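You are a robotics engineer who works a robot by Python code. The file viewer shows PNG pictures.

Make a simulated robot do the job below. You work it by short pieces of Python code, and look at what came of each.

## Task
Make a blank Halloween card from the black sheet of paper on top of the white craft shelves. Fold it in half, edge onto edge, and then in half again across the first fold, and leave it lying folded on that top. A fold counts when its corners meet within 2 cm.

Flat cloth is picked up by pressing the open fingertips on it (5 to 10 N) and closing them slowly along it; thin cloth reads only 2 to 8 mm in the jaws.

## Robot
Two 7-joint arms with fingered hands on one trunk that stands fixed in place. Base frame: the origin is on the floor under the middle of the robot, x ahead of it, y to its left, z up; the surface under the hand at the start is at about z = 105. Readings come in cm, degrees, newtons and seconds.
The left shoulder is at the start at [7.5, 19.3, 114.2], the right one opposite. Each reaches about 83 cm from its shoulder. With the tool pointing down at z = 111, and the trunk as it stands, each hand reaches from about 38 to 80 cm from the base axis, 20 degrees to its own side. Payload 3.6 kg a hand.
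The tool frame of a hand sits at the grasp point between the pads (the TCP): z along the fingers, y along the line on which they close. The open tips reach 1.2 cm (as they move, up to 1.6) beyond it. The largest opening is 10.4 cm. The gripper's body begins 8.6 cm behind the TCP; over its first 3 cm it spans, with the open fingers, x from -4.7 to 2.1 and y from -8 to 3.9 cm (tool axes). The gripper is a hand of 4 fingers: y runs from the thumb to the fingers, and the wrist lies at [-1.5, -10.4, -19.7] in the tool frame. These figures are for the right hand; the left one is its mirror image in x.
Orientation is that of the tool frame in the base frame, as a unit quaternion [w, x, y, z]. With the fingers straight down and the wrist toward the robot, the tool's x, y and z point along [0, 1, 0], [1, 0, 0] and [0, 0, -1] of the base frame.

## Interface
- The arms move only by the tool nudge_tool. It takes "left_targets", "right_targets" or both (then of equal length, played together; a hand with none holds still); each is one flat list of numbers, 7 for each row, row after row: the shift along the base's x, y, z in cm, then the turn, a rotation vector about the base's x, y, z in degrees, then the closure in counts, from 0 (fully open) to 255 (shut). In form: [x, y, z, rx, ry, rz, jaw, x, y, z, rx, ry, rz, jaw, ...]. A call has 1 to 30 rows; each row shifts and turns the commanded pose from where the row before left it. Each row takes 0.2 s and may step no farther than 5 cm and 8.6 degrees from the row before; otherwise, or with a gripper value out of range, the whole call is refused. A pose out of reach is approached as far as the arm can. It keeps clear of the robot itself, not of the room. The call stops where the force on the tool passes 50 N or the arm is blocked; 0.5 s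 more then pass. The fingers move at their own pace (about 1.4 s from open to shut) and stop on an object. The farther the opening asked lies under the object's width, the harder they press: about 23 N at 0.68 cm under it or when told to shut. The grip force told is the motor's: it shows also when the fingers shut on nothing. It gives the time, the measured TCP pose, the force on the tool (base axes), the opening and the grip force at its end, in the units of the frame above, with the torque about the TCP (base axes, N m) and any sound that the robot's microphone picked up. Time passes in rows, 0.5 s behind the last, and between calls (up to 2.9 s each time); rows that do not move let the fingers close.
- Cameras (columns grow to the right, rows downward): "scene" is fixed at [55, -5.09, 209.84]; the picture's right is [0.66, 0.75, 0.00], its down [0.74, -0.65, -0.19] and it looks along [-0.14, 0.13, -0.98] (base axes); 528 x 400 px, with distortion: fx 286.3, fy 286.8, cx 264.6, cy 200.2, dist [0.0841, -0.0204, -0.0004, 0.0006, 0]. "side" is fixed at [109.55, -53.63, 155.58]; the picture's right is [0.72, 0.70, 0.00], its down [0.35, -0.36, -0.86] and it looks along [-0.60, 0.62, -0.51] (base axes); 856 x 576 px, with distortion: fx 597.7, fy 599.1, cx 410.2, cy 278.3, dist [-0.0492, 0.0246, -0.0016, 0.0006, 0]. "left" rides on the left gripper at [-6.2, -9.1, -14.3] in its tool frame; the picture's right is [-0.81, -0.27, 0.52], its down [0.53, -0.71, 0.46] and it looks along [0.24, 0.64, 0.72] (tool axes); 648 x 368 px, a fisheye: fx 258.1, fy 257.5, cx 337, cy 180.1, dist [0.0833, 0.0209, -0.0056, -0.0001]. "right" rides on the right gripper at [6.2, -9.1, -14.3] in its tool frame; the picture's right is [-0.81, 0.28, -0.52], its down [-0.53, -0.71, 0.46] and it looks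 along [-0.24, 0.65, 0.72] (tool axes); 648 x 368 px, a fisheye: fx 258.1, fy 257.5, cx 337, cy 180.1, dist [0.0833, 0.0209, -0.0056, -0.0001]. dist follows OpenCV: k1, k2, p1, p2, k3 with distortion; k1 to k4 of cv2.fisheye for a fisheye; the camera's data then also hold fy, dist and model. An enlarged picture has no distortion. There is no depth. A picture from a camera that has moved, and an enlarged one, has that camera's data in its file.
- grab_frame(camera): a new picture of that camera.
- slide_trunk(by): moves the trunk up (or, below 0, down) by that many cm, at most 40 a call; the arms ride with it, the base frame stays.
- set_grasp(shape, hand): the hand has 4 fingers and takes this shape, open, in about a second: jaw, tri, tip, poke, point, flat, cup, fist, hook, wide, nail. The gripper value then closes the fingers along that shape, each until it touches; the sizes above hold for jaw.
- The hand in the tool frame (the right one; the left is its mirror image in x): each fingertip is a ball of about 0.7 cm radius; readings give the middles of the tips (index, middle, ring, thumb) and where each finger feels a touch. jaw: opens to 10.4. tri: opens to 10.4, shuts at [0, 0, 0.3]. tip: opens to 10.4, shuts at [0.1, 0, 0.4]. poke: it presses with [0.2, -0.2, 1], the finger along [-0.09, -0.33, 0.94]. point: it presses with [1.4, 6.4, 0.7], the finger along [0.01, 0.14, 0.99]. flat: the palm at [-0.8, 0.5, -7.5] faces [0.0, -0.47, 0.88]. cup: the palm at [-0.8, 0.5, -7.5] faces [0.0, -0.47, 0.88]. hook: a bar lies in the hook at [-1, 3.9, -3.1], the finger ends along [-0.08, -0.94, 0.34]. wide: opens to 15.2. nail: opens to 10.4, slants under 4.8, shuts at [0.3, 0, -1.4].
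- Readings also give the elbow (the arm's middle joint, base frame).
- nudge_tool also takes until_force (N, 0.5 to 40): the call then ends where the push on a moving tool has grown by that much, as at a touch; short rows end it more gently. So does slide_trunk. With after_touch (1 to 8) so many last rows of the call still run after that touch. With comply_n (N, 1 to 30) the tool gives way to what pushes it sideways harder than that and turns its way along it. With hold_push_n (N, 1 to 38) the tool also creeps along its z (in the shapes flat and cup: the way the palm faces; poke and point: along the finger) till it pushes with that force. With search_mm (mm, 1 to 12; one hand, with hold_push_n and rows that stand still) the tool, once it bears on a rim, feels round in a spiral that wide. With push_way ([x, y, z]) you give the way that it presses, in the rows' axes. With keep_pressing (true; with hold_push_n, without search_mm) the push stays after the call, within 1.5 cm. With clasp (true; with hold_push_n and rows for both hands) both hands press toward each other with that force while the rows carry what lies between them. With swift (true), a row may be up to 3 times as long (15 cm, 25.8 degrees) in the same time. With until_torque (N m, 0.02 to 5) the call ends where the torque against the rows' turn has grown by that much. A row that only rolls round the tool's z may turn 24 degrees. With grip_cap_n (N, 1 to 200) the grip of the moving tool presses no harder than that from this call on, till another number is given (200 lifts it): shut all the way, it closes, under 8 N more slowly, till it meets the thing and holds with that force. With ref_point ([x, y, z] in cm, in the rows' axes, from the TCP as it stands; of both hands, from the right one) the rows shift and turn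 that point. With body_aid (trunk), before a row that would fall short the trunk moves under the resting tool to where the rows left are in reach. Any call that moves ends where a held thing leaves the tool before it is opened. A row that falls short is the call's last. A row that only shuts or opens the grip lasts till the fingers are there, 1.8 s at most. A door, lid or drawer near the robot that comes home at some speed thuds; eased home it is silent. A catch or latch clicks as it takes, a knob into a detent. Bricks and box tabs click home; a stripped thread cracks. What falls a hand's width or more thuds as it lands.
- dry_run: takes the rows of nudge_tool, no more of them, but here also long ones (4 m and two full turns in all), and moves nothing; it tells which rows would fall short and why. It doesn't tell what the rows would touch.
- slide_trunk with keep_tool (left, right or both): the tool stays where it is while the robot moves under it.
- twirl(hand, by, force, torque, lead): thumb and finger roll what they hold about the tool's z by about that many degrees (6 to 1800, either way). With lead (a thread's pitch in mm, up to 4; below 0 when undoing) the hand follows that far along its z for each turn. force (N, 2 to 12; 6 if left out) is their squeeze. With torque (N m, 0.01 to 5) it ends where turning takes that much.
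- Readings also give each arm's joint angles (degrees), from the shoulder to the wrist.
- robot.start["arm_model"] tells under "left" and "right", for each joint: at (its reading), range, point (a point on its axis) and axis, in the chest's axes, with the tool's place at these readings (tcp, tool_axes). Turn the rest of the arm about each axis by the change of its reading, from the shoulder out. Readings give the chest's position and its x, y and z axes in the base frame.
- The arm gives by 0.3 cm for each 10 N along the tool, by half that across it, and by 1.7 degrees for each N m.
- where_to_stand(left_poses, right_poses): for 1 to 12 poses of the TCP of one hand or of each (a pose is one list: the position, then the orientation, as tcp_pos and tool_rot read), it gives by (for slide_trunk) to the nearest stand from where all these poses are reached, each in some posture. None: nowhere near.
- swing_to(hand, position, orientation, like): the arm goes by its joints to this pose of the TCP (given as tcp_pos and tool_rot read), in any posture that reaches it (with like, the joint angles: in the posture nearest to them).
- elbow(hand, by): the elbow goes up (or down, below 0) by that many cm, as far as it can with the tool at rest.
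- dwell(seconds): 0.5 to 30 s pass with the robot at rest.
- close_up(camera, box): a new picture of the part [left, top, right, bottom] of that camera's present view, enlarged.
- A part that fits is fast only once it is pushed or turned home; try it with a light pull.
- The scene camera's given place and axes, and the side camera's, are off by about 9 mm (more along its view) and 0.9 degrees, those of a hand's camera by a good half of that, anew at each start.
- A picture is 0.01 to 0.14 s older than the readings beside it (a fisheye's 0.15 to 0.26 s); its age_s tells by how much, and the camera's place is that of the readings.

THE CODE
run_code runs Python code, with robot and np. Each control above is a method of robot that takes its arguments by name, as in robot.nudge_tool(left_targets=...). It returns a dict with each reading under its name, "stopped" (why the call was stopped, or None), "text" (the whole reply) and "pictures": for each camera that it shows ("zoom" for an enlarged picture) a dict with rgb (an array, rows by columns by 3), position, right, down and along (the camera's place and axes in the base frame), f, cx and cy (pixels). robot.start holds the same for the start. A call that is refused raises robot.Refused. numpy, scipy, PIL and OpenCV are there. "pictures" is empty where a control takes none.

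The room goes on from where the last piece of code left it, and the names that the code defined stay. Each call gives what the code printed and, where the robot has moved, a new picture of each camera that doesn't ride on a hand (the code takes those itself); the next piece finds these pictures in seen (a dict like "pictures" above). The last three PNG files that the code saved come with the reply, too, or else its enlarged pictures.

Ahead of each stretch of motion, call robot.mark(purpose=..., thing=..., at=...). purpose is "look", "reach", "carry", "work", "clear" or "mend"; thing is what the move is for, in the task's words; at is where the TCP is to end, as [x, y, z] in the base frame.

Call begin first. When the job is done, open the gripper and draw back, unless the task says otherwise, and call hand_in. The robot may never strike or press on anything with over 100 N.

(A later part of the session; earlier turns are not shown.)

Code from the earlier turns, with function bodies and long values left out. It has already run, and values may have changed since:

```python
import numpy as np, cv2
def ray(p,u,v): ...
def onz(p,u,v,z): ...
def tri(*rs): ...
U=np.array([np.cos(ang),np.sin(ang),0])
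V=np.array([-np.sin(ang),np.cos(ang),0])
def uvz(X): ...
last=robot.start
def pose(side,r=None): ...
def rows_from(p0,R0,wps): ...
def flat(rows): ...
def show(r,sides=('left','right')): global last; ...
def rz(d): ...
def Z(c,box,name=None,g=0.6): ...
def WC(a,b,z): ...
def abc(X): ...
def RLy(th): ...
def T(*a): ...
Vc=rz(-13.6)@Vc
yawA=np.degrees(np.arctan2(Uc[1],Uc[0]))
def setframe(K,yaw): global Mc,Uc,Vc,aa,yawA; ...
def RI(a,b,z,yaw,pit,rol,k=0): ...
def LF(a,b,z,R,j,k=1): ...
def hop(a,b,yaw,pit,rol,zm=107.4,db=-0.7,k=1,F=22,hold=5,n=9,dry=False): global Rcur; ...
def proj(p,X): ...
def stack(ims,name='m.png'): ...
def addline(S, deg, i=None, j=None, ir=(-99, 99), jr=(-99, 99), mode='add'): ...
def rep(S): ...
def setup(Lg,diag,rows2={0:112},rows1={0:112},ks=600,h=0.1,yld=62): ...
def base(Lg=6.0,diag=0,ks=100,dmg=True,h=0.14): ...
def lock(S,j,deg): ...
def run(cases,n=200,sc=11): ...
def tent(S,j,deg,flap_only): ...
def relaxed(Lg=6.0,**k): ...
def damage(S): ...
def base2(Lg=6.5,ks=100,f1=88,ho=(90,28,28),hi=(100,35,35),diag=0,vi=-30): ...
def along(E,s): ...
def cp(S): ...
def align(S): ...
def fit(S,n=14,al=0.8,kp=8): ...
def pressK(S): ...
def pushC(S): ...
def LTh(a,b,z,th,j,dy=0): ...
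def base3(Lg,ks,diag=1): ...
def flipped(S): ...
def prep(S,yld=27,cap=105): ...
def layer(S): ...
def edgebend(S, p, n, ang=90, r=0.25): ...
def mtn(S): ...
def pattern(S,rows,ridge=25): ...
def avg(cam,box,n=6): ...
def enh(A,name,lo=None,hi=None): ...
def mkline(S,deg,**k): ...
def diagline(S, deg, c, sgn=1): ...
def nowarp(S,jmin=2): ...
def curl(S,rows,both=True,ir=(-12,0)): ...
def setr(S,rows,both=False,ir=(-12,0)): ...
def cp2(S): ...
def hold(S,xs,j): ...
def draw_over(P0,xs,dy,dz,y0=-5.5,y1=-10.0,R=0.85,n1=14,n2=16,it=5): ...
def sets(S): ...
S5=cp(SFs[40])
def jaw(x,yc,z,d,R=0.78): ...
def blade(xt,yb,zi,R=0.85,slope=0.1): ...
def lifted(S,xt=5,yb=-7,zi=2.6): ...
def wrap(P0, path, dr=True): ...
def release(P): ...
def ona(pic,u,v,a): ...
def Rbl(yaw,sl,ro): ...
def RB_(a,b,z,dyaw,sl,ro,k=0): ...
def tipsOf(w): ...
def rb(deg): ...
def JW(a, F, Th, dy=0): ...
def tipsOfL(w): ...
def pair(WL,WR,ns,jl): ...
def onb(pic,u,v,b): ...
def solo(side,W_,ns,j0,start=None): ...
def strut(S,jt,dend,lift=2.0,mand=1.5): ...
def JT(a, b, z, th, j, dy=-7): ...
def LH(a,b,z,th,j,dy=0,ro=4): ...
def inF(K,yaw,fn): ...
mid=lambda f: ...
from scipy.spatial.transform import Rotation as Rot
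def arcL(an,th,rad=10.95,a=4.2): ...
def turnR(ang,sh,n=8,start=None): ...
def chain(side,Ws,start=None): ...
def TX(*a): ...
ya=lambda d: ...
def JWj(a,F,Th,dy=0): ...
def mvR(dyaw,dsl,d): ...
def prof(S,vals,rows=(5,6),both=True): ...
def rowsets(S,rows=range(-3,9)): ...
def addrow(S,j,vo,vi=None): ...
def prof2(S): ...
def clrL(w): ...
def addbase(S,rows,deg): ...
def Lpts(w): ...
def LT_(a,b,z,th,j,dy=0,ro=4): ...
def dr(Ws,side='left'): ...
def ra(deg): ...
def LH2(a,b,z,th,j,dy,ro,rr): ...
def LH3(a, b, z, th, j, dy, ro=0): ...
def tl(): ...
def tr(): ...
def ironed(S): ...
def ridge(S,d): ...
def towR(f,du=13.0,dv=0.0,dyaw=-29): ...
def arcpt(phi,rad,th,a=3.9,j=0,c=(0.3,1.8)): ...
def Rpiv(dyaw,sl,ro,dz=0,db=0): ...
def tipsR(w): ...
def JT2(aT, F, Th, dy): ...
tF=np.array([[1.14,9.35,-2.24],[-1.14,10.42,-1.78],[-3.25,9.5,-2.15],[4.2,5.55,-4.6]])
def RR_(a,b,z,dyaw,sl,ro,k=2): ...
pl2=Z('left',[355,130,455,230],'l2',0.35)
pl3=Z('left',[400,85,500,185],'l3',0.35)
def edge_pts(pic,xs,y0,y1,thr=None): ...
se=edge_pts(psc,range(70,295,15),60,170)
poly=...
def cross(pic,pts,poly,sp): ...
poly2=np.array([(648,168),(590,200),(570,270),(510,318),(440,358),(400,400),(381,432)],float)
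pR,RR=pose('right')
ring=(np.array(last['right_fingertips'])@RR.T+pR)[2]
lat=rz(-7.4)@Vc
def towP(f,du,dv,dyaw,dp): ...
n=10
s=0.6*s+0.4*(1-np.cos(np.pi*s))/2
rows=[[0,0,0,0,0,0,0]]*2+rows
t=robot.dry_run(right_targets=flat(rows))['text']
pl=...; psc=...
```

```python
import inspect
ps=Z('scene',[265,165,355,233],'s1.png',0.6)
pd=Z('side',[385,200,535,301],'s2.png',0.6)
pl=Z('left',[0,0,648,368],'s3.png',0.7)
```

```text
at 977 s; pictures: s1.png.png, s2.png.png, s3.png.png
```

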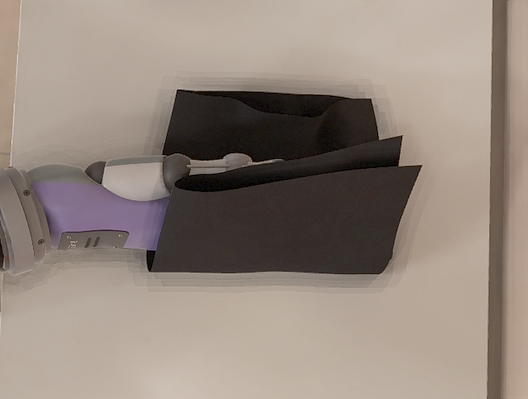

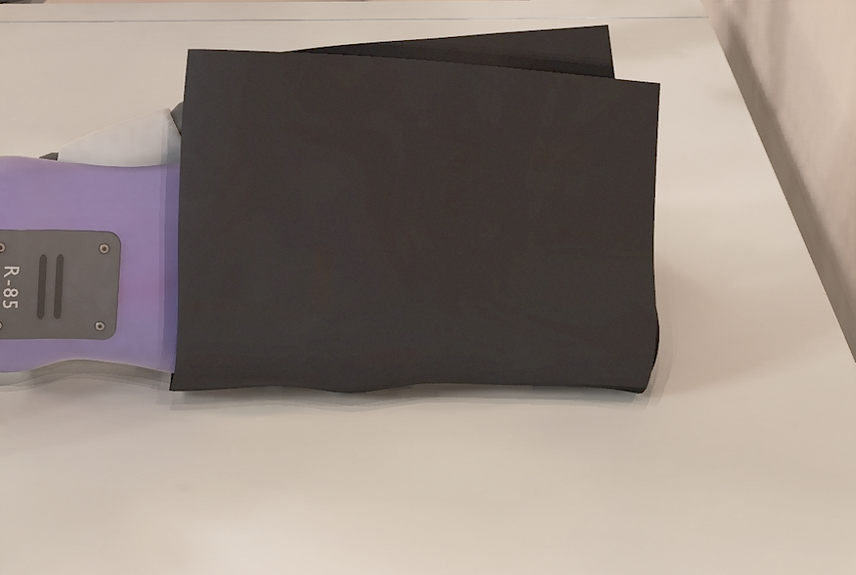

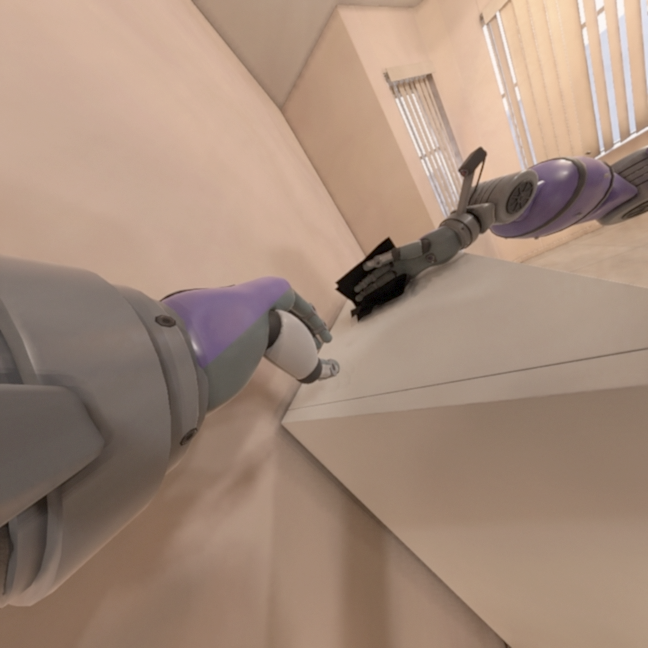

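```python
import qs
src=inspect.getsource(qs);print(src[:3200])
rowsets(S5,range(-8,9))
run([('S5',cp2(S5)),('r5_80',ridge(S5,{6:80})),('r6_60',ridge(S5,{6:60}))])
```

```text
import numpy as np, time
import scipy.sparse as sp
from scipy.linalg import solveh_banded, cho_factor, cho_solve
from scipy.sparse.linalg import splu
from scipy.spatial import cKDTree
from PIL import Image, ImageDraw
NS,NT=25,19; H=1.271   # cm, forces in units of rho*g*cm^2
-8 out [4, 0, 0, 0, 0, 0, 0, 0, 0, 0, 0, 0] in [0, 2, 3, 2, 2, 1, 1, 0, 0, 0, 0, 0]
-7 out [3, 0, 0, 0, 0, 0, 0, 0, 0, 0, 0, 0] in [0, 2, 2, 1, 1, 0, 0, 0, 0, 0, 0, 0]
-6 out [1, 0, 0, 0, 0, 0, 0, 0, 0, 0, 0, 0] in [0, 1, 0, 0, 0, 0, 0, 0, 0, 0, 0, 0]
-5 out [0, 0, 0, 0, 0, 0, 0, 0, 0, 0, 0, 0] in [0, 0, 0, 0, 0, 0, 0, 0, 0, 0, 0, 0]
-4 out [0, 0, 0, 0, 0, 0, 0, 0, 0, 0, 0, 0] in [-1, -1, -1, -1, -1, -1, 0, 0, 0, 0, 0, 0]
-3 out [-3, -3, -4, -3, -2, -1, 0, 0, 2, 3, 6, 7] in [-3, -2, -2, -2, -2, -2, -1, 0, 0, 1, 2, 4]
-2 out [8, 7, 6, 5, 4, 4, 5, 7, 9, 11, 13, 16] in [7, 7, 7, 7, 7, 6, 7, 8, 9, 10, 10, 10]
-1 out [100, 101, 102, 103, 102, 101, 100, 99, 97, 95, 93, 90] in [99, 99, 99, 98, 98, 97, 96, 94, 93, 91, 89, 89]
0 out [25, 25, 24, 24, 22, 21, 19, 16, 5, 2, -1, -3] in [28, 27, 27, 27, 27, 27, 27, 27, 28, 29, 30, 31]
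1 out [25, 25, 24, 23, 23, 21, 19, 17, 0, -2, -4, -5] in [28, 28, 28, 28, 27, 27, 27, 28, 28, 28, 27, 28]
2 out [0, 1, 0, 0, 0, -1, -2, -4, -5, -6, -7, -7] in [0, 0, 1, 1, 0, 0, 0, 0, 0, 0, 0, 0]
3 out [0, 0, 0, 0, 0, -1, -1, -1, 56, 55, 52, 50] in [0, 0, 0, 0, -1, -1, -1, -1, -1, -1, -1, -1]
4 out [0, 0, 0, 0, 0, -1, -1, -2, -2, -2, -2, -2] in [-1, -1, -1, -1, -2, -2, -2, -2, -2, -2, -2, -2]
5 out [0, 0, 0, 0, 0, 0, 0, -3, -4, -4, -3, -1] in [-1, -1, -1, -2, -3, -3, -3, -4, -3, -3, -3, -3]
6 out [0, 0, 0, 0, 0, 0, 0, 0, 0, 0, 0, 1] in [0, 0, -1, -1, -3, -3, -4, -5, -5, -4, -5, -4]
7 out [0, 0, 0, 0, 0, 0, 0, 0, 0, 0, 0, 1] in [0, -1, -2, -2, -2, -3, -5, -6, -7, -8, -9, -9]
8 out [0, 0, 0, 0, 0, 0, 0, 0, 0, 0, 0, 1] in [0, -1, -2, -4, -4, -4, -4, -5, -5, -5, -5, -4]
S5 0 0.0 0 {'A': [14.5, -10.3, 0.1], 'B': [14.4, -11.9, 0.9], 'C': [14.2, -11.0, 5.8], 'D': [14.7, -10.0, -0.0], 'M1': [-0.5, -9.5, 0.4], 'M2': [-0.5, -11.2, 2.8]}
      {'AD': 0.4, 'BC': 5.0, 'AB': 1.8, 'CD': 5.9, 'BD': 2.1, 'AC': 5.8, 'MM': 2.9, 'top': np.float64(5.8)}
r5_80 38 0.0 2 {'A': [14.5, -10.4, 0.1], 'B': [14.3, -11.1, 0.0], 'C': [14.6, -10.5, 1.6], 'D': [14.7, -9.9, -0.0], 'M1': [-0.5, -9.6, 0.3], 'M2': [-0.7, -10.2, 0.6]}
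      {'AD': 0.5, 'BC': 1.7, 'AB': 0.7, 'CD': 1.7, 'BD': 1.3, 'AC': 1.5, 'MM': 0.7, 'top': np.float64(4.3)}
r6_60 55 0.0 5 {'A': [14.5, -10.3, 0.1], 'B': [14.3, -11.7, 0.0], 'C': [14.5, -11.1, 1.8], 'D': [14.8, -9.8, -0.0], 'M1': [-0.4, -9.6, 0.3], 'M2': [-0.8, -10.8, 0.8]}
      {'AD': 0.6, 'BC': 1.9, 'AB': 1.4, 'CD': 2.2, 'BD': 2.0, 'AC': 1.9, 'MM': 1.4, 'top': np.float64(3.9)}
at 977 s; pictures: m.png
```

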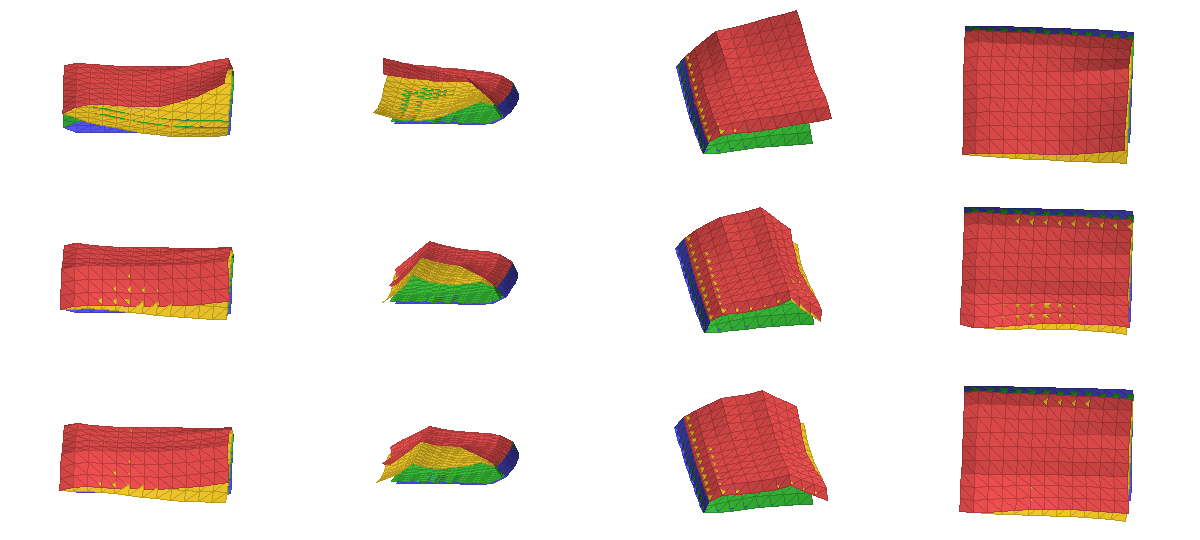

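```python
run([('flip0',flipped(ironed(S5))),('flip6_60',flipped(ridge(S5,{6:60}))),('flip6_80',flipped(ridge(S5,{6:80}))),('flip7_80',flipped(ridge(S5,{7:80}))),('flip5_60',flipped(ridge(S5,{5:60})))],n=300)
```

```text
flip0 60 0.0 3 {'A': [14.6, 10.0, 1.1], 'B': [14.4, 12.1, 0.0], 'C': [14.4, 11.8, -0.0], 'D': [15.2, 8.9, 2.4], 'M1': [0.2, 9.4, 3.4], 'M2': [-0.7, 11.4, 0.9]}
      {'AD': 1.8, 'BC': 0.3, 'AB': 2.4, 'CD': 3.8, 'BD': 4.1, 'AC': 2.1, 'MM': 3.3, 'top': np.float64(4.0)}
flip6_60 59 0.0 6 {'A': [14.6, 9.9, 2.3], 'B': [14.5, 11.5, 2.4], 'C': [14.4, 11.4, 2.0], 'D': [15.1, 8.8, 3.3], 'M1': [0.1, 9.2, 4.2], 'M2': [-0.7, 10.6, 3.0]}
      {'AD': 1.6, 'BC': 0.4, 'AB': 1.6, 'CD': 3.0, 'BD': 2.9, 'AC': 1.5, 'MM': 2.0, 'top': np.float64(4.8)}
flip6_80 67 0.0 10 {'A': [14.7, 9.8, 3.2], 'B': [14.5, 10.8, 3.3], 'C': [14.4, 10.7, 2.9], 'D': [15.2, 8.5, 4.3], 'M1': [0.2, 8.9, 5.2], 'M2': [-0.7, 9.7, 3.6]}
      {'AD': 1.8, 'BC': 0.4, 'AB': 1.0, 'CD': 2.7, 'BD': 2.6, 'AC': 1.0, 'MM': 2.0, 'top': np.float64(5.8)}
flip7_80 58 0.0 13 {'A': [14.7, 9.9, 2.0], 'B': [14.4, 10.9, 2.6], 'C': [14.4, 10.8, 2.2], 'D': [15.1, 8.9, 3.0], 'M1': [0.1, 9.3, 3.8], 'M2': [-0.7, 9.9, 2.7]}
      {'AD': 1.5, 'BC': 0.4, 'AB': 1.2, 'CD': 2.2, 'BD': 2.2, 'AC': 1.0, 'MM': 1.5, 'top': np.float64(4.5)}
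flip5_60 67 0.0 16 {'A': [14.6, 9.9, 2.8], 'B': [14.5, 11.5, 2.6], 'C': [14.4, 11.5, 2.1], 'D': [15.2, 8.6, 3.9], 'M1': [0.2, 9.0, 4.9], 'M2': [-0.6, 10.7, 3.3]}
      {'AD': 1.8, 'BC': 0.5, 'AB': 1.6, 'CD': 3.5, 'BD': 3.3, 'AC': 1.8, 'MM': 2.5, 'top': np.float64(5.4)}
at 977 s; pictures: m.png
```

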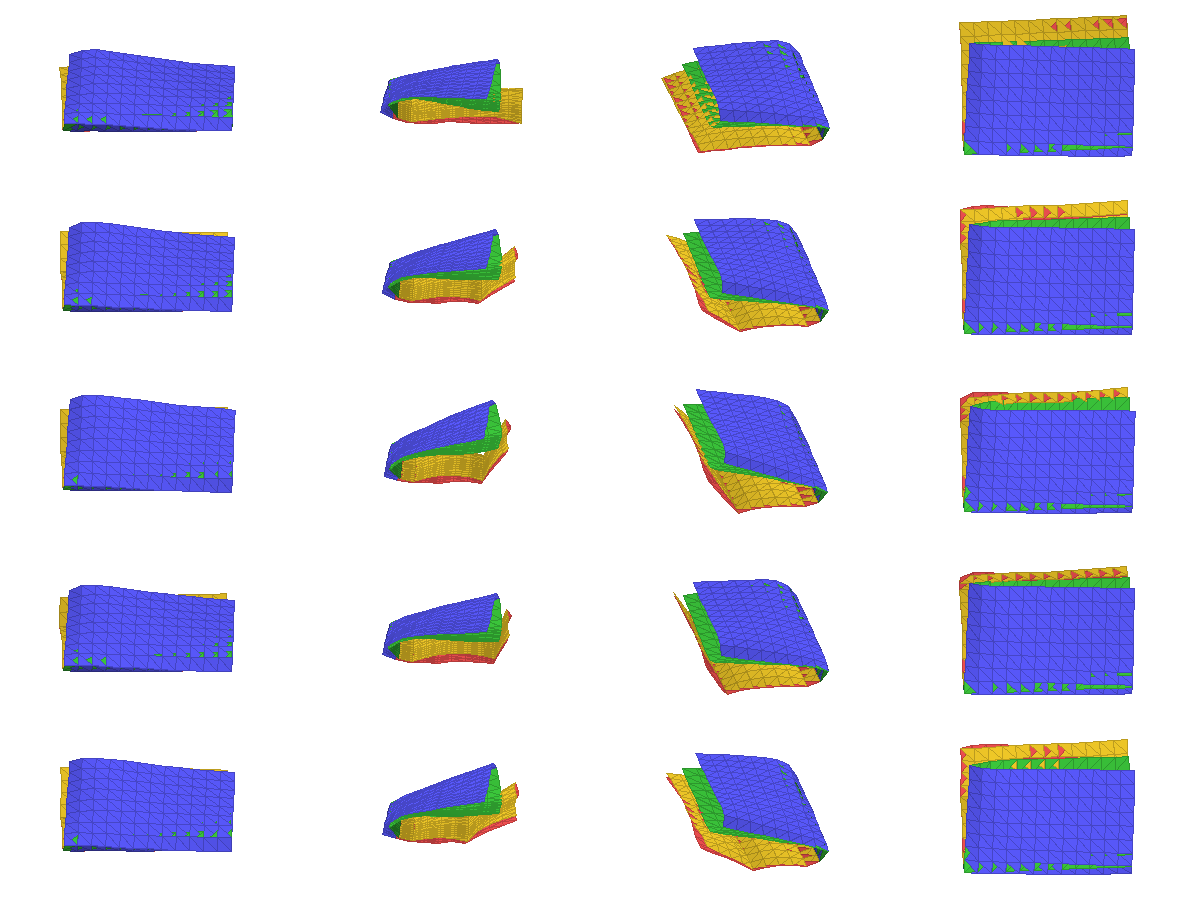

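```python
def TU(*a):
    X,e=tri(*[ray(p,u,v) for p,u,v in a]);return uvz(X).round(1).tolist(),np.round(e,2).tolist()
print('D',TU((ps,421,166),(pd,660,84)))
print('A',TU((ps,402,136),(pd,608,25)))
print('M1',TU((ps,175,181),(pd,189,49)))
print('K',TU((ps,150,271),(pd,170,390)))
print('Hout',TU((ps,379,273),(pd,642,392)))
for nm,(u,v,z) in dict(M2=(177,90,108.3),M2b=(177,90,107),C=(371,99,105.3),C2=(371,99,106.4)).items(): print(nm,uvz(onz(ps,u,v,z)).round(1))
run([('f7_100',flipped(ridge(S5,{7:100}))),('f6_100',flipped(ridge(S5,{6:100}))),('f7_100_6_25',flipped(ridge(S5,{7:100,6:25}))),('f7_60_6_60',flipped(ridge(S5,{7:60,6:60}))),('f7_100_8_25',flipped(ridge(S5,{7:100,6:25,8:25})))],n=300)
```

```text
D ([21.3, 20.0, 113.0], [0.02, 0.02])
A ([19.9, 18.6, 114.4], [0.04, 0.04])
M1 ([23.0, 5.5, 115.3], [0.06, 0.06])
K ([26.8, 4.9, 106.0], [0.16, 0.16])
Hout ([26.4, 19.2, 105.2], [0.09, 0.09])
M2 [ 15.9   6.4 108.3]
M2b [ 15.6   6.5 107. ]
C [ 15.4  18.9 105.3]
C2 [ 15.7  18.6 106.4]
f7_100 66 0.0 3 {'A': [14.7, 9.8, 2.8], 'B': [14.5, 10.2, 2.6], 'C': [14.4, 10.3, 2.4], 'D': [15.2, 8.6, 3.9], 'M1': [0.2, 9.0, 4.7], 'M2': [-0.7, 9.3, 2.8]}
      {'AD': 1.7, 'BC': 0.2, 'AB': 0.5, 'CD': 2.4, 'BD': 2.2, 'AC': 0.7, 'MM': 2.1, 'top': np.float64(5.4)}
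f6_100 299 0.01 18 {'A': [14.6, 9.9, 4.4], 'B': [14.5, 9.3, 3.8], 'C': [14.4, 9.6, 3.7], 'D': [15.4, 7.7, 5.9], 'M1': [0.4, 8.2, 6.9], 'M2': [-0.6, 8.2, 4.0]}
      {'AD': 2.8, 'BC': 0.3, 'AB': 0.9, 'CD': 3.1, 'BD': 2.8, 'AC': 0.8, 'MM': 3.1, 'top': np.float64(7.4)}
f7_100_6_25 299 0.01 31 {'A': [14.6, 10.0, 3.3], 'B': [14.5, 9.1, 2.7], 'C': [14.5, 9.4, 2.6], 'D': [15.3, 8.3, 4.8], 'M1': [0.3, 8.8, 5.6], 'M2': [-0.6, 8.0, 2.9]}
      {'AD': 2.4, 'BC': 0.3, 'AB': 1.1, 'CD': 2.6, 'BD': 2.4, 'AC': 0.9, 'MM': 3.0, 'top': np.float64(6.2)}
f7_60_6_60 91 0.0 35 {'A': [14.7, 9.8, 4.1], 'B': [14.5, 9.0, 3.6], 'C': [14.5, 9.5, 3.3], 'D': [15.3, 8.0, 5.3], 'M1': [0.3, 8.5, 6.3], 'M2': [-0.6, 8.1, 3.6]}
      {'AD': 2.2, 'BC': 0.6, 'AB': 1.0, 'CD': 2.6, 'BD': 2.1, 'AC': 0.9, 'MM': 2.9, 'top': np.float64(6.8)}
f7_100_8_25 299 0.17 50 {'A': [14.8, 9.5, 1.6], 'B': [14.5, 9.2, 2.6], 'C': [14.5, 9.5, 2.5], 'D': [15.0, 8.8, 3.2], 'M1': [0.1, 9.0, 3.4], 'M2': [-0.6, 8.9, 2.8]}
      {'AD': 1.8, 'BC': 0.3, 'AB': 1.1, 'CD': 1.1, 'BD': 0.9, 'AC': 0.9, 'MM': 0.9, 'top': np.float64(4.2)}
at 977 s; pictures: m.png
```

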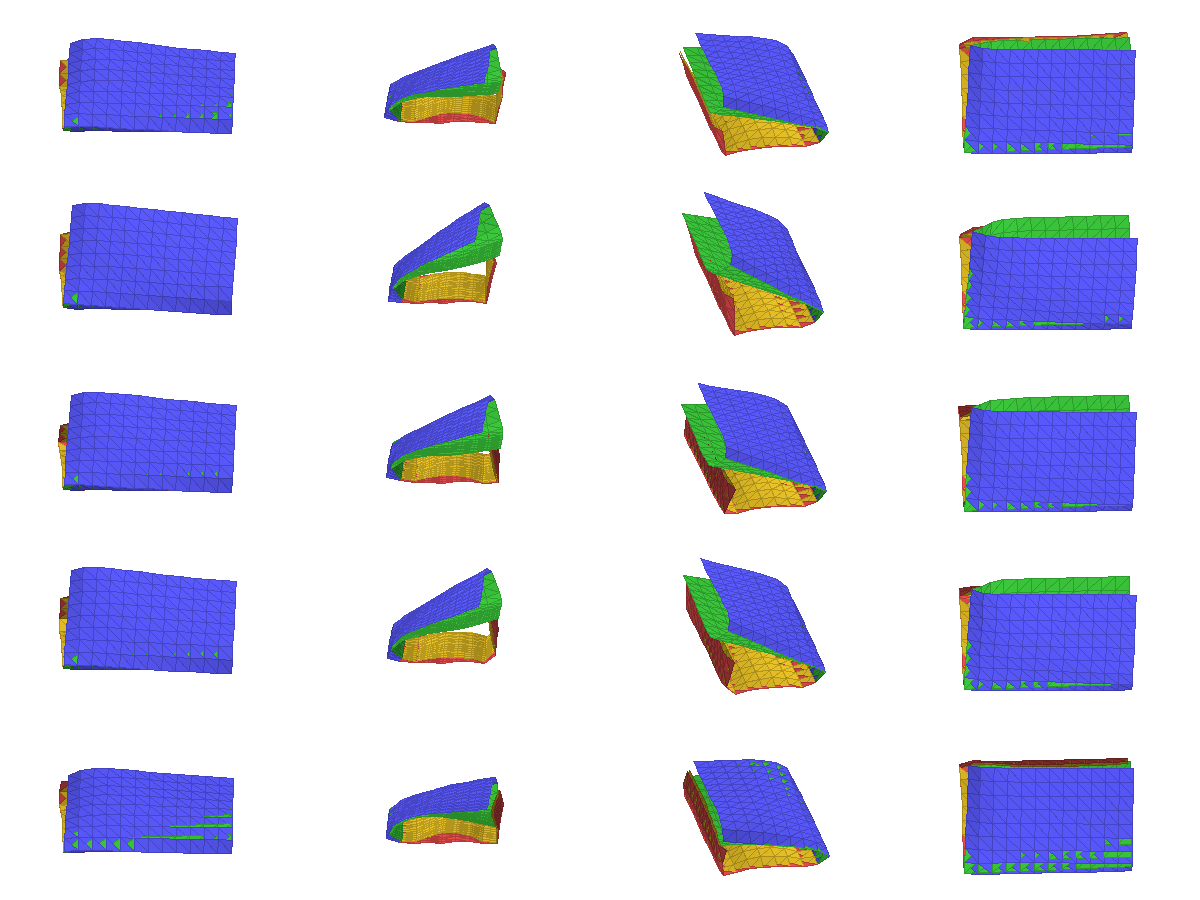

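```python
run([('m1_70_0_100',ridge(S5,{-1:70,0:100})),('flip',flipped(ridge(S5,{-1:70,0:100}))),('m1_100_0_100',ridge(S5,{-1:100,0:100})),('flip',flipped(ridge(S5,{-1:100,0:100}))),('70,70,100',ridge(S5,{-1:70,0:70,1:100})),('flip -1:70,1:100',flipped(ridge(S5,{-1:70,1:100})))],n=300)
```

```text
m1_70_0_100 19 0.0 1 {'A': [14.4, -10.7, 0.1], 'B': [14.4, -11.2, 0.9], 'C': [14.1, -10.8, 4.0], 'D': [14.7, -10.0, -0.0], 'M1': [-0.5, -9.8, 0.3], 'M2': [-0.6, -10.5, 2.2]}
      {'AD': 0.8, 'BC': 3.1, 'AB': 0.9, 'CD': 4.1, 'BD': 1.5, 'AC': 3.9, 'MM': 2.0, 'top': np.float64(4.0)}
flip 62 0.0 4 {'A': [14.5, 10.8, 0.5], 'B': [14.5, 11.5, 0.1], 'C': [14.4, 11.3, -0.0], 'D': [15.0, 9.9, 1.1], 'M1': [0.0, 10.2, 2.8], 'M2': [-0.6, 10.9, 1.1]}
      {'AD': 1.2, 'BC': 0.2, 'AB': 0.8, 'CD': 1.9, 'BD': 2.0, 'AC': 0.7, 'MM': 1.9, 'top': np.float64(3.2)}
m1_100_0_100 33 0.0 6 {'A': [14.3, -10.8, 0.1], 'B': [14.4, -11.5, 0.9], 'C': [14.1, -11.2, 3.4], 'D': [14.8, -9.9, -0.0], 'M1': [-0.4, -9.7, 0.2], 'M2': [-0.6, -10.8, 2.1]}
      {'AD': 1.0, 'BC': 2.5, 'AB': 1.1, 'CD': 3.7, 'BD': 1.9, 'AC': 3.3, 'MM': 2.2, 'top': np.float64(3.4)}
flip 59 0.0 9 {'A': [14.5, 10.7, 0.5], 'B': [14.5, 11.6, 0.1], 'C': [14.4, 11.4, -0.0], 'D': [15.0, 9.7, 1.0], 'M1': [0.1, 10.0, 2.8], 'M2': [-0.6, 11.0, 1.1]}
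      {'AD': 1.2, 'BC': 0.2, 'AB': 1.0, 'CD': 2.1, 'BD': 2.2, 'AC': 0.9, 'MM': 2.1, 'top': np.float64(3.2)}
70,70,100 299 0.01 25 {'A': [14.4, -11.0, 0.1], 'B': [14.6, -10.1, 0.8], 'C': [14.1, -10.3, 2.1], 'D': [14.7, -10.3, -0.0], 'M1': [-0.5, -10.0, 0.3], 'M2': [-0.6, -9.6, 1.5]}
      {'AD': 0.8, 'BC': 1.4, 'AB': 1.2, 'CD': 2.2, 'BD': 0.8, 'AC': 2.1, 'MM': 1.3, 'top': np.float64(2.5)}
flip -1:70,1:100 299 0.02 40 {'A': [14.4, 11.7, 0.2], 'B': [14.6, 10.9, 0.1], 'C': [14.5, 10.8, -0.0], 'D': [14.7, 11.0, 0.6], 'M1': [-0.2, 11.2, 2.3], 'M2': [-0.6, 10.3, 1.0]}
      {'AD': 0.9, 'BC': 0.2, 'AB': 0.8, 'CD': 0.7, 'BD': 0.5, 'AC': 0.9, 'MM': 1.6, 'top': np.float64(2.7)}
at 977 s; pictures: m.png
```

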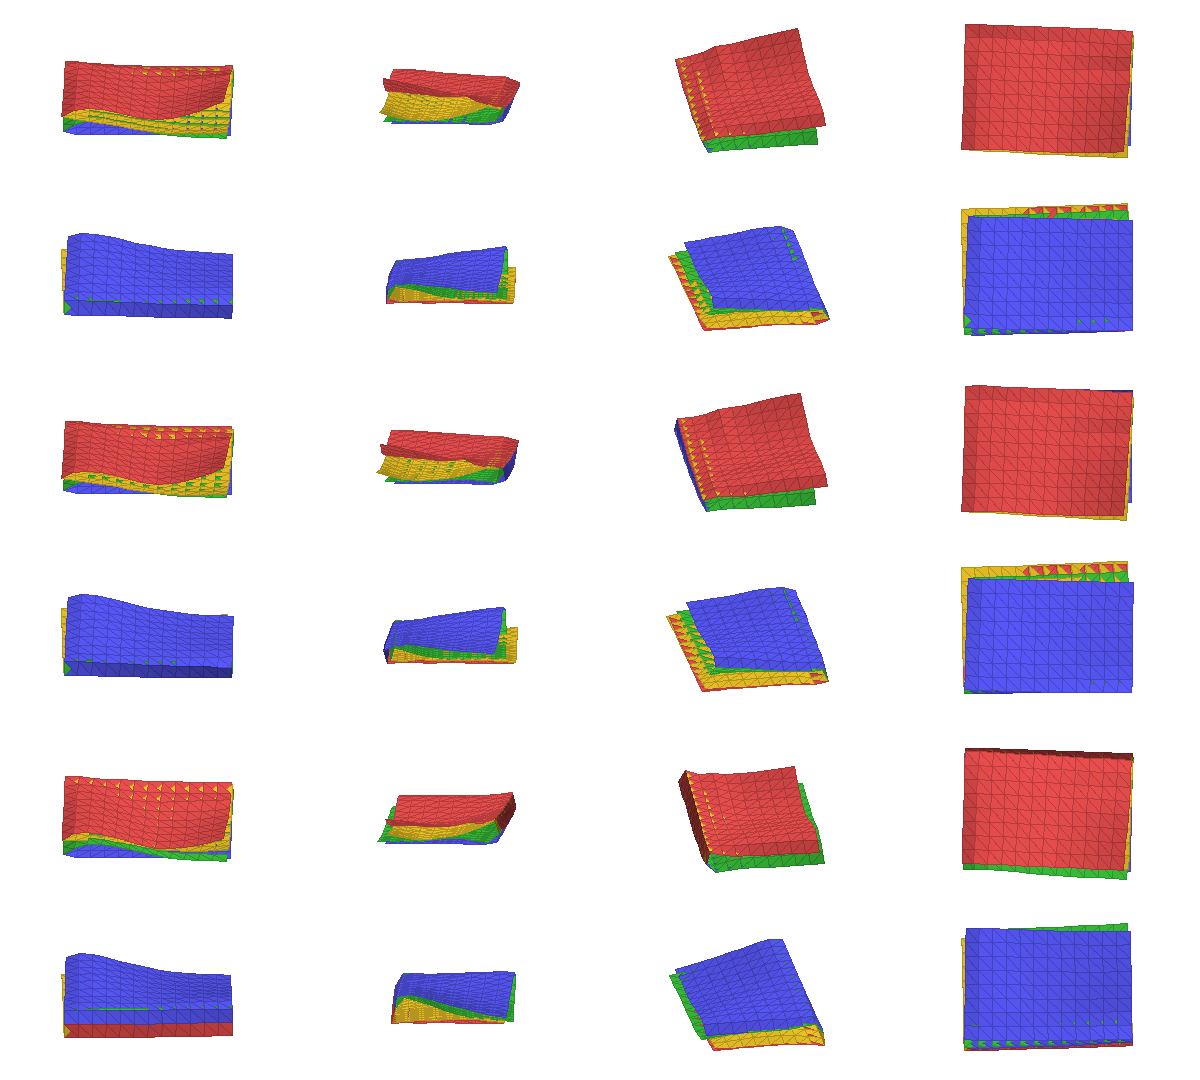

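```python
print(np.degrees(np.unique(S5.Y)),np.degrees(np.unique(S5.cap)),S5.B**(1/3),S5.h)
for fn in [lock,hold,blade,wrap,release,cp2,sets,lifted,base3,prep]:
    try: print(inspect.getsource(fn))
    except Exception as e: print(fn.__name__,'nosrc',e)
pr_=Z('right',[200,20,480,230],'r1',0.6)
pl=Z('left',[310,110,430,200],'l1',0.5)
```

```text
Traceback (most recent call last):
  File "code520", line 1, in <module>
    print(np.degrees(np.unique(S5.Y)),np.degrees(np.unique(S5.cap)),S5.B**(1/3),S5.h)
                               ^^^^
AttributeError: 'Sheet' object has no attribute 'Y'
at 977 s; pictures: none, as the robot has not moved
```

```python
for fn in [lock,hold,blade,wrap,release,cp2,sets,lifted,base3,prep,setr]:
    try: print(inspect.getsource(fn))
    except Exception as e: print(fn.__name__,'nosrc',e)
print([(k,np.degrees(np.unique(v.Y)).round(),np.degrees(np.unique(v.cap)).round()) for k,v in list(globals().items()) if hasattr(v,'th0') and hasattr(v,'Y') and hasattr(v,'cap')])
pr_=Z('right',[200,20,480,230],'r1',0.6)
pl=Z('left',[310,110,430,200],'l1',0.5)
```

```text
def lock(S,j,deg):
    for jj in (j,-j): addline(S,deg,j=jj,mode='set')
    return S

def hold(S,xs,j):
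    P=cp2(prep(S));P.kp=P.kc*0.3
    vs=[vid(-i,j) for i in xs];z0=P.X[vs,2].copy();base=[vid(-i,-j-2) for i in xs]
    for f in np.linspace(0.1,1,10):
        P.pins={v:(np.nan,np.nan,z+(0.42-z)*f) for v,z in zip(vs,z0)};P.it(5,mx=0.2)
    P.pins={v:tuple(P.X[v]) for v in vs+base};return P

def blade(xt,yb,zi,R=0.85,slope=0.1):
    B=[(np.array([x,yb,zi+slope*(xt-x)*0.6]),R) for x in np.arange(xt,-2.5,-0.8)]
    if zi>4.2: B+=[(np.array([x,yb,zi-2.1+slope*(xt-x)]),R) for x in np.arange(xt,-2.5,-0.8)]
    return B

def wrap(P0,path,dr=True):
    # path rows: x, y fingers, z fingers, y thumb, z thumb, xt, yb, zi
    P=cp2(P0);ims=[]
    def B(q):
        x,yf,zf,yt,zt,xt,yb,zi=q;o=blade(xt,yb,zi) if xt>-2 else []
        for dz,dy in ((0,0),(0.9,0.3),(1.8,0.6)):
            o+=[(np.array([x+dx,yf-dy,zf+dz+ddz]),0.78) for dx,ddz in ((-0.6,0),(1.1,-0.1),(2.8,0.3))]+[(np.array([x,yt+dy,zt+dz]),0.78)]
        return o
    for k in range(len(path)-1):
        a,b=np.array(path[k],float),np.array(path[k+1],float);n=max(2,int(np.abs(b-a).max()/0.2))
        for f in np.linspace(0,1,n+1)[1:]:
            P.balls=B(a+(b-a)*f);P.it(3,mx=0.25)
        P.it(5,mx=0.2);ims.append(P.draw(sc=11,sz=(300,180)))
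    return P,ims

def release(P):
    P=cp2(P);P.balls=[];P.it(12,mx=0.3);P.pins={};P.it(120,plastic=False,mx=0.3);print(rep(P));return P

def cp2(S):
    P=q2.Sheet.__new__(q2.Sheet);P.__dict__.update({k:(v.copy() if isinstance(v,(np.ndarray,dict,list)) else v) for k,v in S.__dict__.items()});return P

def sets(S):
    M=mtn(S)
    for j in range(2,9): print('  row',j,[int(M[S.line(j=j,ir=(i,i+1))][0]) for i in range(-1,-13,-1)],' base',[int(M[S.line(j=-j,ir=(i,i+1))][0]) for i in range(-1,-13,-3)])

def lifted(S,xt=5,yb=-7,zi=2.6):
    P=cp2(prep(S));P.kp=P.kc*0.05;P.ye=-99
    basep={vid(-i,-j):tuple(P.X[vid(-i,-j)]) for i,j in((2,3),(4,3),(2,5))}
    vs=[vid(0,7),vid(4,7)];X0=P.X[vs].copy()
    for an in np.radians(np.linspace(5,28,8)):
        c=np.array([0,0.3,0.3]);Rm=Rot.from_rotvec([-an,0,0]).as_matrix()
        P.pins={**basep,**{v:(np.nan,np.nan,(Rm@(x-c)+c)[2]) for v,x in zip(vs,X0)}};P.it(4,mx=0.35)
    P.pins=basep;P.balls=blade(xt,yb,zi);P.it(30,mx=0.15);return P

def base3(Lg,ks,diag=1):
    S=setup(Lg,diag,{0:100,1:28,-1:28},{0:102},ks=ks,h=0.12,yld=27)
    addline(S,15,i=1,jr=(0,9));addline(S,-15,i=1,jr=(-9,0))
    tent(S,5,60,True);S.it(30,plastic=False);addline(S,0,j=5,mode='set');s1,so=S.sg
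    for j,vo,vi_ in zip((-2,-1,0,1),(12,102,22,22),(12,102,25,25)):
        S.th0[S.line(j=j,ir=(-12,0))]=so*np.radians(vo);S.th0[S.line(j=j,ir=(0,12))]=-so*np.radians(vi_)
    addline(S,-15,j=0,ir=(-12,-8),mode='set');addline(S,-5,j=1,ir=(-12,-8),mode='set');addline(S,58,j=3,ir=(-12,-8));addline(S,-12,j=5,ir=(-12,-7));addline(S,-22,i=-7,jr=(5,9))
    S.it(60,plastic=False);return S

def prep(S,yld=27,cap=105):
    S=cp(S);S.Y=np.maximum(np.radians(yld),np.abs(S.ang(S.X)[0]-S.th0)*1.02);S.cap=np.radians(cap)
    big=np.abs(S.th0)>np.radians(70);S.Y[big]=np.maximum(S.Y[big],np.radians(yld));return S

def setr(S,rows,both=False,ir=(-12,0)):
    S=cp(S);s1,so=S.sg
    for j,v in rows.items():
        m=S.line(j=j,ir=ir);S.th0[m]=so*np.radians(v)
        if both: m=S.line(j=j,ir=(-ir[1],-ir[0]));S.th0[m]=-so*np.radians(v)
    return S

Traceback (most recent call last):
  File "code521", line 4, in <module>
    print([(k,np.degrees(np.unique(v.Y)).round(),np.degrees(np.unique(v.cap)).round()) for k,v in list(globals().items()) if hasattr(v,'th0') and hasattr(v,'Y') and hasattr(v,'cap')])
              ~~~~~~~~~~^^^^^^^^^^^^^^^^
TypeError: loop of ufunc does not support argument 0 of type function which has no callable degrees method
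at 977 s; pictures: none, as the robot has not moved
```

```python
F0=flipped(ironed(S5));F0.it(100,plastic=False)
def rg(S,d):
    S=cp2(S);s1,so=S.sg
    for j,v in d.items():
        S.th0[S.line(j=j,ir=(-12,0))]=so*np.radians(v);S.th0[S.line(j=j,ir=(0,12))]=-so*np.radians(v)
    return S
run([(str(d),rg(F0,d)) for d in [{1:50},{1:70},{0:60},{2:45},{-1:75,0:25,1:70},{-1:60,0:60,1:45},{-1:28,0:100,1:25},{-1:28,0:28,1:100}]],n=120)
pr_=Z('right',[200,20,480,230],'r1',0.6)
pl=Z('left',[310,110,430,200],'l1',0.5)
```

```text
{1: 50} 16 0.0 1 {'A': [14.6, 10.4, 0.5], 'B': [14.5, 11.8, 0.0], 'C': [14.5, 11.5, -0.0], 'D': [14.9, 9.8, 1.6], 'M1': [-0.1, 10.0, 2.7], 'M2': [-0.7, 11.2, 0.9]}
      {'AD': 1.3, 'BC': 0.3, 'AB': 1.5, 'CD': 2.4, 'BD': 2.6, 'AC': 1.2, 'MM': 2.2, 'top': np.float64(3.3)}
{1: 70} 23 0.0 2 {'A': [14.5, 11.0, 0.4], 'B': [14.6, 11.4, 0.1], 'C': [14.4, 11.4, -0.0], 'D': [15.1, 10.0, 1.5], 'M1': [0.1, 10.5, 2.8], 'M2': [-0.6, 11.0, 1.1]}
      {'AD': 1.6, 'BC': 0.2, 'AB': 0.5, 'CD': 2.2, 'BD': 2.0, 'AC': 0.6, 'MM': 1.9, 'top': np.float64(3.3)}
{0: 60} 16 0.0 3 {'A': [14.6, 10.4, 0.7], 'B': [14.4, 12.0, 0.0], 'C': [14.5, 11.5, -0.0], 'D': [15.1, 9.4, 1.3], 'M1': [0.1, 9.8, 3.0], 'M2': [-0.7, 11.3, 0.9]}
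      {'AD': 1.3, 'BC': 0.5, 'AB': 1.8, 'CD': 2.5, 'BD': 3.0, 'AC': 1.3, 'MM': 2.7, 'top': np.float64(3.5)}
{2: 45} 25 0.0 5 {'A': [14.4, 10.9, 0.4], 'B': [14.5, 11.6, 0.0], 'C': [14.5, 11.2, -0.0], 'D': [14.9, 10.1, 1.5], 'M1': [-0.1, 10.5, 2.6], 'M2': [-0.6, 10.9, 0.8]}
      {'AD': 1.4, 'BC': 0.4, 'AB': 0.8, 'CD': 1.9, 'BD': 2.2, 'AC': 0.5, 'MM': 1.9, 'top': np.float64(3.6)}
{-1: 75, 0: 25, 1: 70} 24 0.0 6 {'A': [14.6, 11.2, 0.3], 'B': [14.5, 11.3, 0.1], 'C': [14.4, 11.2, -0.0], 'D': [15.0, 10.3, 1.1], 'M1': [0.1, 10.9, 2.7], 'M2': [-0.6, 10.8, 1.1]}
      {'AD': 1.3, 'BC': 0.2, 'AB': 0.2, 'CD': 1.5, 'BD': 1.5, 'AC': 0.4, 'MM': 1.7, 'top': np.float64(3.2)}
{-1: 60, 0: 60, 1: 45} 119 0.01 13 {'A': [14.6, 11.0, 0.4], 'B': [14.5, 11.4, 0.1], 'C': [14.5, 11.3, -0.0], 'D': [14.9, 10.3, 1.1], 'M1': [-0.0, 10.6, 2.6], 'M2': [-0.6, 10.9, 1.0]}
      {'AD': 1.0, 'BC': 0.1, 'AB': 0.5, 'CD': 1.5, 'BD': 1.5, 'AC': 0.5, 'MM': 1.7, 'top': np.float64(3.1)}
{-1: 28, 0: 100, 1: 25} 27 0.0 15 {'A': [14.6, 11.2, 0.4], 'B': [14.6, 11.4, 0.1], 'C': [14.5, 11.1, -0.0], 'D': [14.8, 10.6, 0.8], 'M1': [-0.1, 10.8, 2.5], 'M2': [-0.6, 10.9, 0.9]}
      {'AD': 0.7, 'BC': 0.3, 'AB': 0.4, 'CD': 1.0, 'BD': 1.1, 'AC': 0.4, 'MM': 1.7, 'top': np.float64(3.1)}
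{-1: 28, 0: 28, 1: 100} 44 0.0 17 {'A': [14.5, 12.3, 0.0], 'B': [14.6, 10.8, 0.1], 'C': [14.6, 10.5, -0.0], 'D': [14.7, 11.7, 0.2], 'M1': [-0.2, 12.0, 2.2], 'M2': [-0.5, 10.4, 0.9]}
      {'AD': 0.7, 'BC': 0.3, 'AB': 1.5, 'CD': 1.2, 'BD': 0.9, 'AC': 1.8, 'MM': 2.1, 'top': np.float64(2.7)}
at 977 s; pictures: m.png, r1.png, l1.png
```

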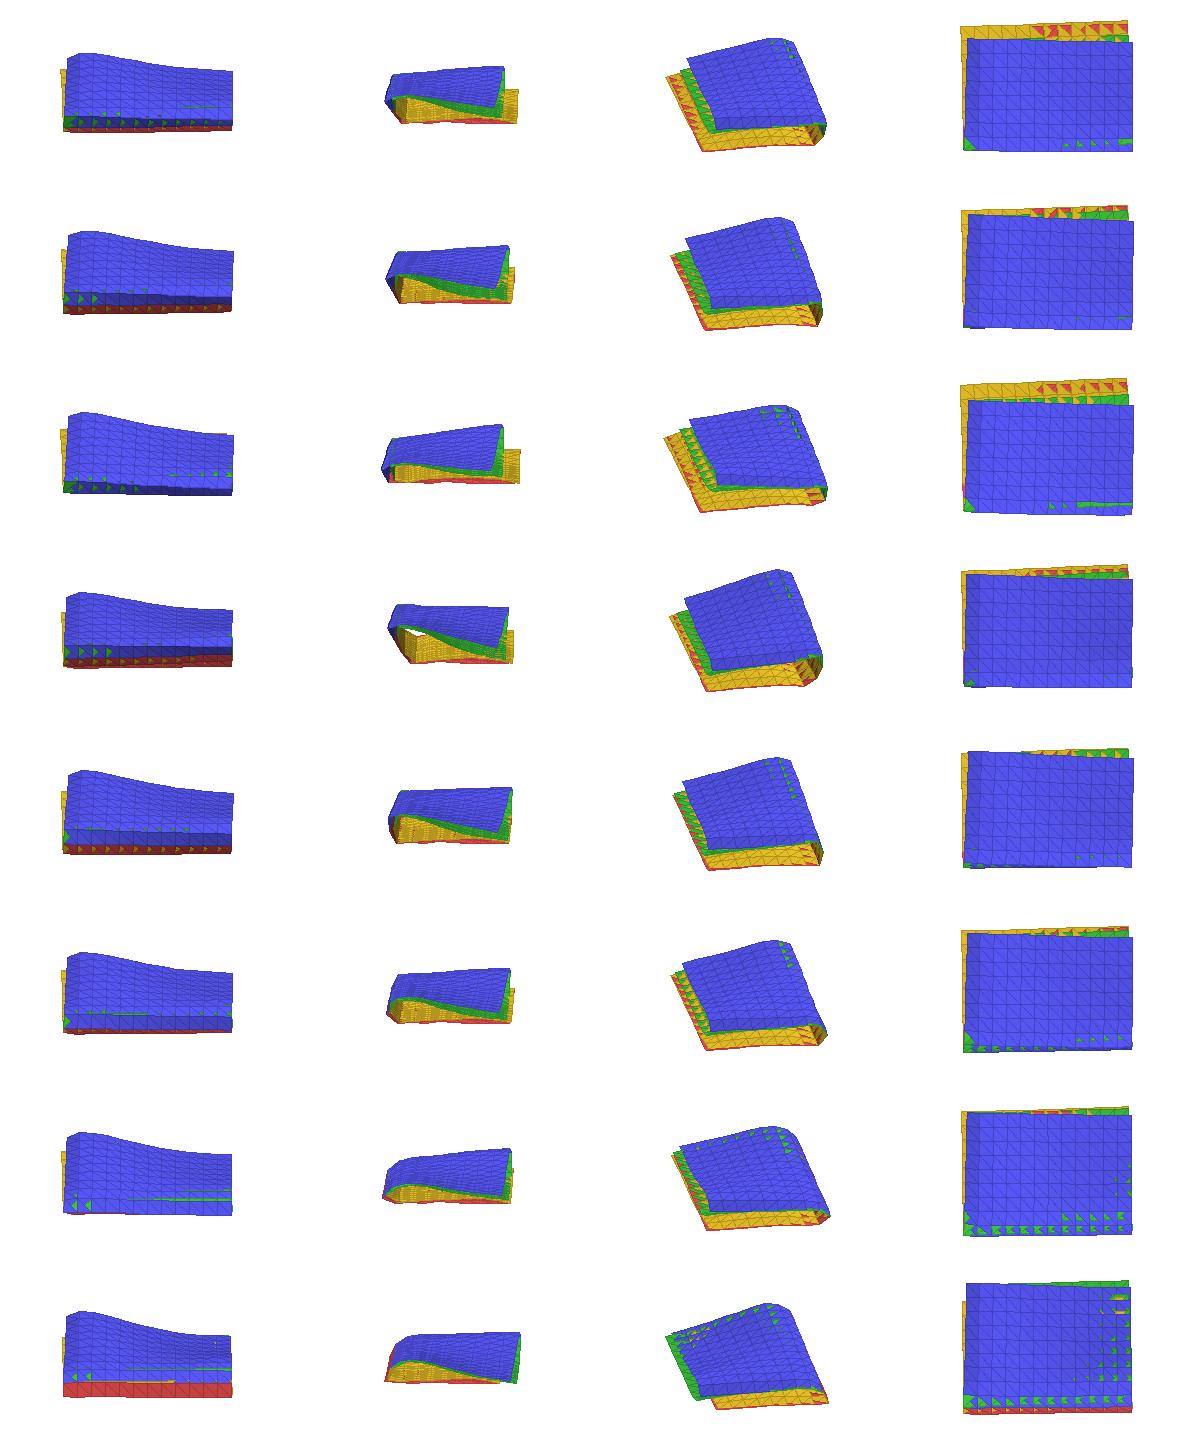

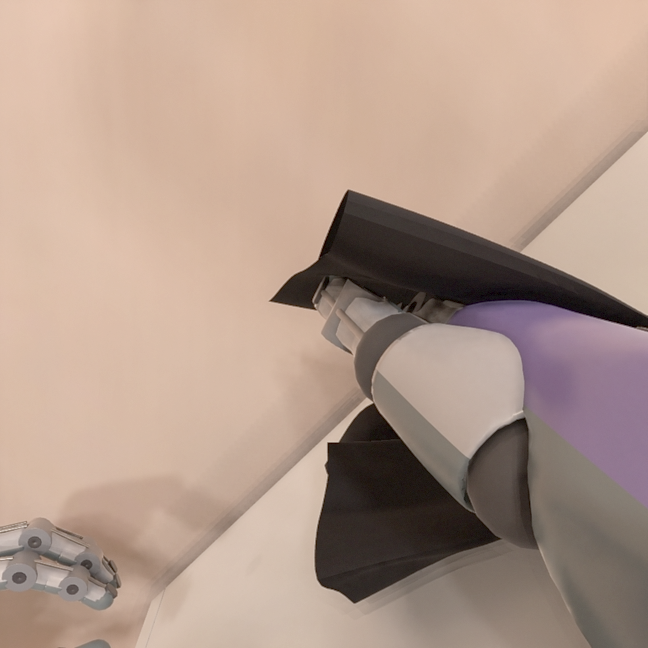

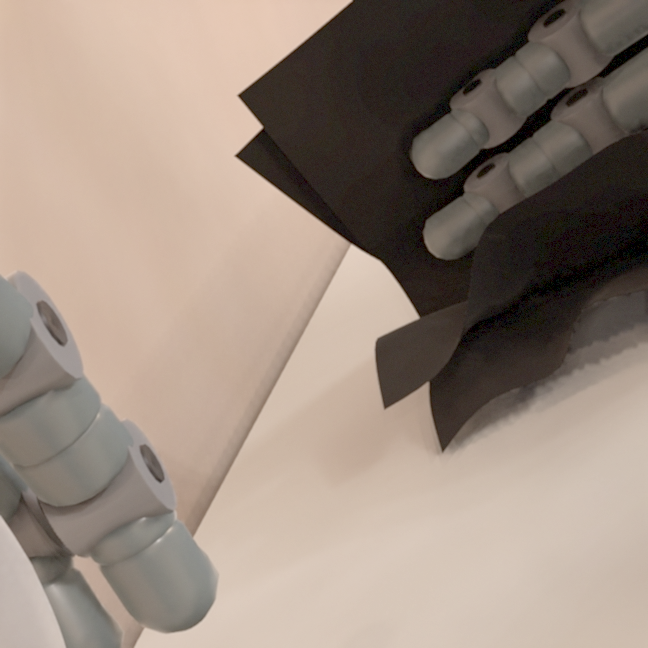

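```python
print(tF)
show(last|{'text':'','stopped':None})
def clean(diag,Lg=6.0,hs={-1:27,0:102,1:27},ks=100):
    S=setup(Lg,diag,{0:100,1:28,-1:28},{0:102},ks=ks,h=0.12,yld=27)
    addline(S,15,i=1,jr=(0,9));addline(S,-15,i=1,jr=(-9,0))
    tent(S,5,60,True);S.it(30,plastic=False);addline(S,0,j=5,mode='set');S=rg(S,hs);S.it(80,plastic=False);return S
print(S5.B**(1/3),S5.ks/S5.B*qs.H**2,S5.T[:2])
c0=clean(0);c1=clean(1);c2=clean(2)
run([('d0',c0),('d1',c1),('alt',c2),('d1 flipped',flipped(c1))],n=150)
```

```text
[[ 1.14  9.35 -2.24]
 [-1.14 10.42 -1.78]
 [-3.25  9.5  -2.15]
 [ 4.2   5.55 -4.6 ]]
t 976.8 stopped None
left tcp uvz [  0.03  17.87 109.69] F [0.6, 0.7, -0.1] T [0.02, 0.0, -0.03] gap 2.21 grip 0.0 q [9.1, 52.4, 67.4, 124.3, 103.2, -73.2, -18.4] elbow [-31.02  -1.45  98.02]
   tips [[1.86, 17.81, 110.46], [1.34, 19.45, 110.39], [0.79, 20.91, 110.71], [-1.27, 17.47, 108.33]]
right tcp uvz [ 15.54   9.11 108.27] F [-0.5, 2.0, 8.2] T [-0.01, -0.76, 0.18] gap 9.62 grip 0.1 q [80.9, 14.5, -57.8, 115.1, -141.1, 39.6, -79.0] elbow [ 38.78 -32.91  96.02]
   tips [[22.63, 16.0, 110.0], [22.94, 16.96, 107.82], [23.29, 15.85, 105.8], [21.83, 11.68, 113.25]]
  | 
5.499999999999999 40.0 [[ 0 19  1]
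 [19 20  1]]
d0 0 0.0 0 {'A': [15.2, -11.5, 0.1], 'B': [15.1, -11.6, 0.2], 'C': [15.4, -10.8, 1.4], 'D': [15.3, -11.1, -0.0], 'M1': [0.1, -11.5, 0.7], 'M2': [0.5, -11.2, 3.2]}
      {'AD': 0.4, 'BC': 1.5, 'AB': 0.2, 'CD': 1.4, 'BD': 0.6, 'AC': 1.5, 'MM': 2.5, 'top': np.float64(3.6)}
d1 0 0.0 0 {'A': [14.9, -11.8, 0.1], 'B': [14.9, -11.7, 0.2], 'C': [15.3, -11.2, 2.4], 'D': [15.2, -11.3, -0.0], 'M1': [0.0, -11.2, 0.2], 'M2': [0.2, -11.1, 3.2]}
      {'AD': 0.6, 'BC': 2.3, 'AB': 0.1, 'CD': 2.4, 'BD': 0.5, 'AC': 2.4, 'MM': 3.0, 'top': np.float64(4.0)}
alt 0 0.0 1 {'A': [15.0, -11.8, 0.1], 'B': [14.9, -11.8, 0.2], 'C': [15.3, -11.0, 2.0], 'D': [15.3, -11.2, -0.0], 'M1': [0.1, -11.3, 0.4], 'M2': [0.4, -11.1, 3.5]}
      {'AD': 0.7, 'BC': 2.0, 'AB': 0.1, 'CD': 2.0, 'BD': 0.7, 'AC': 2.1, 'MM': 3.1, 'top': np.float64(4.0)}
d1 flipped 43 0.0 3 {'A': [15.0, 11.7, 0.2], 'B': [15.1, 11.7, 0.1], 'C': [15.2, 11.3, -0.0], 'D': [15.3, 11.0, 1.4], 'M1': [0.4, 11.0, 3.2], 'M2': [0.0, 11.3, 0.7]}
      {'AD': 1.4, 'BC': 0.4, 'AB': 0.1, 'CD': 1.4, 'BD': 1.5, 'AC': 0.5, 'MM': 2.5, 'top': np.float64(3.6)}
at 977 s; pictures: m.png
```

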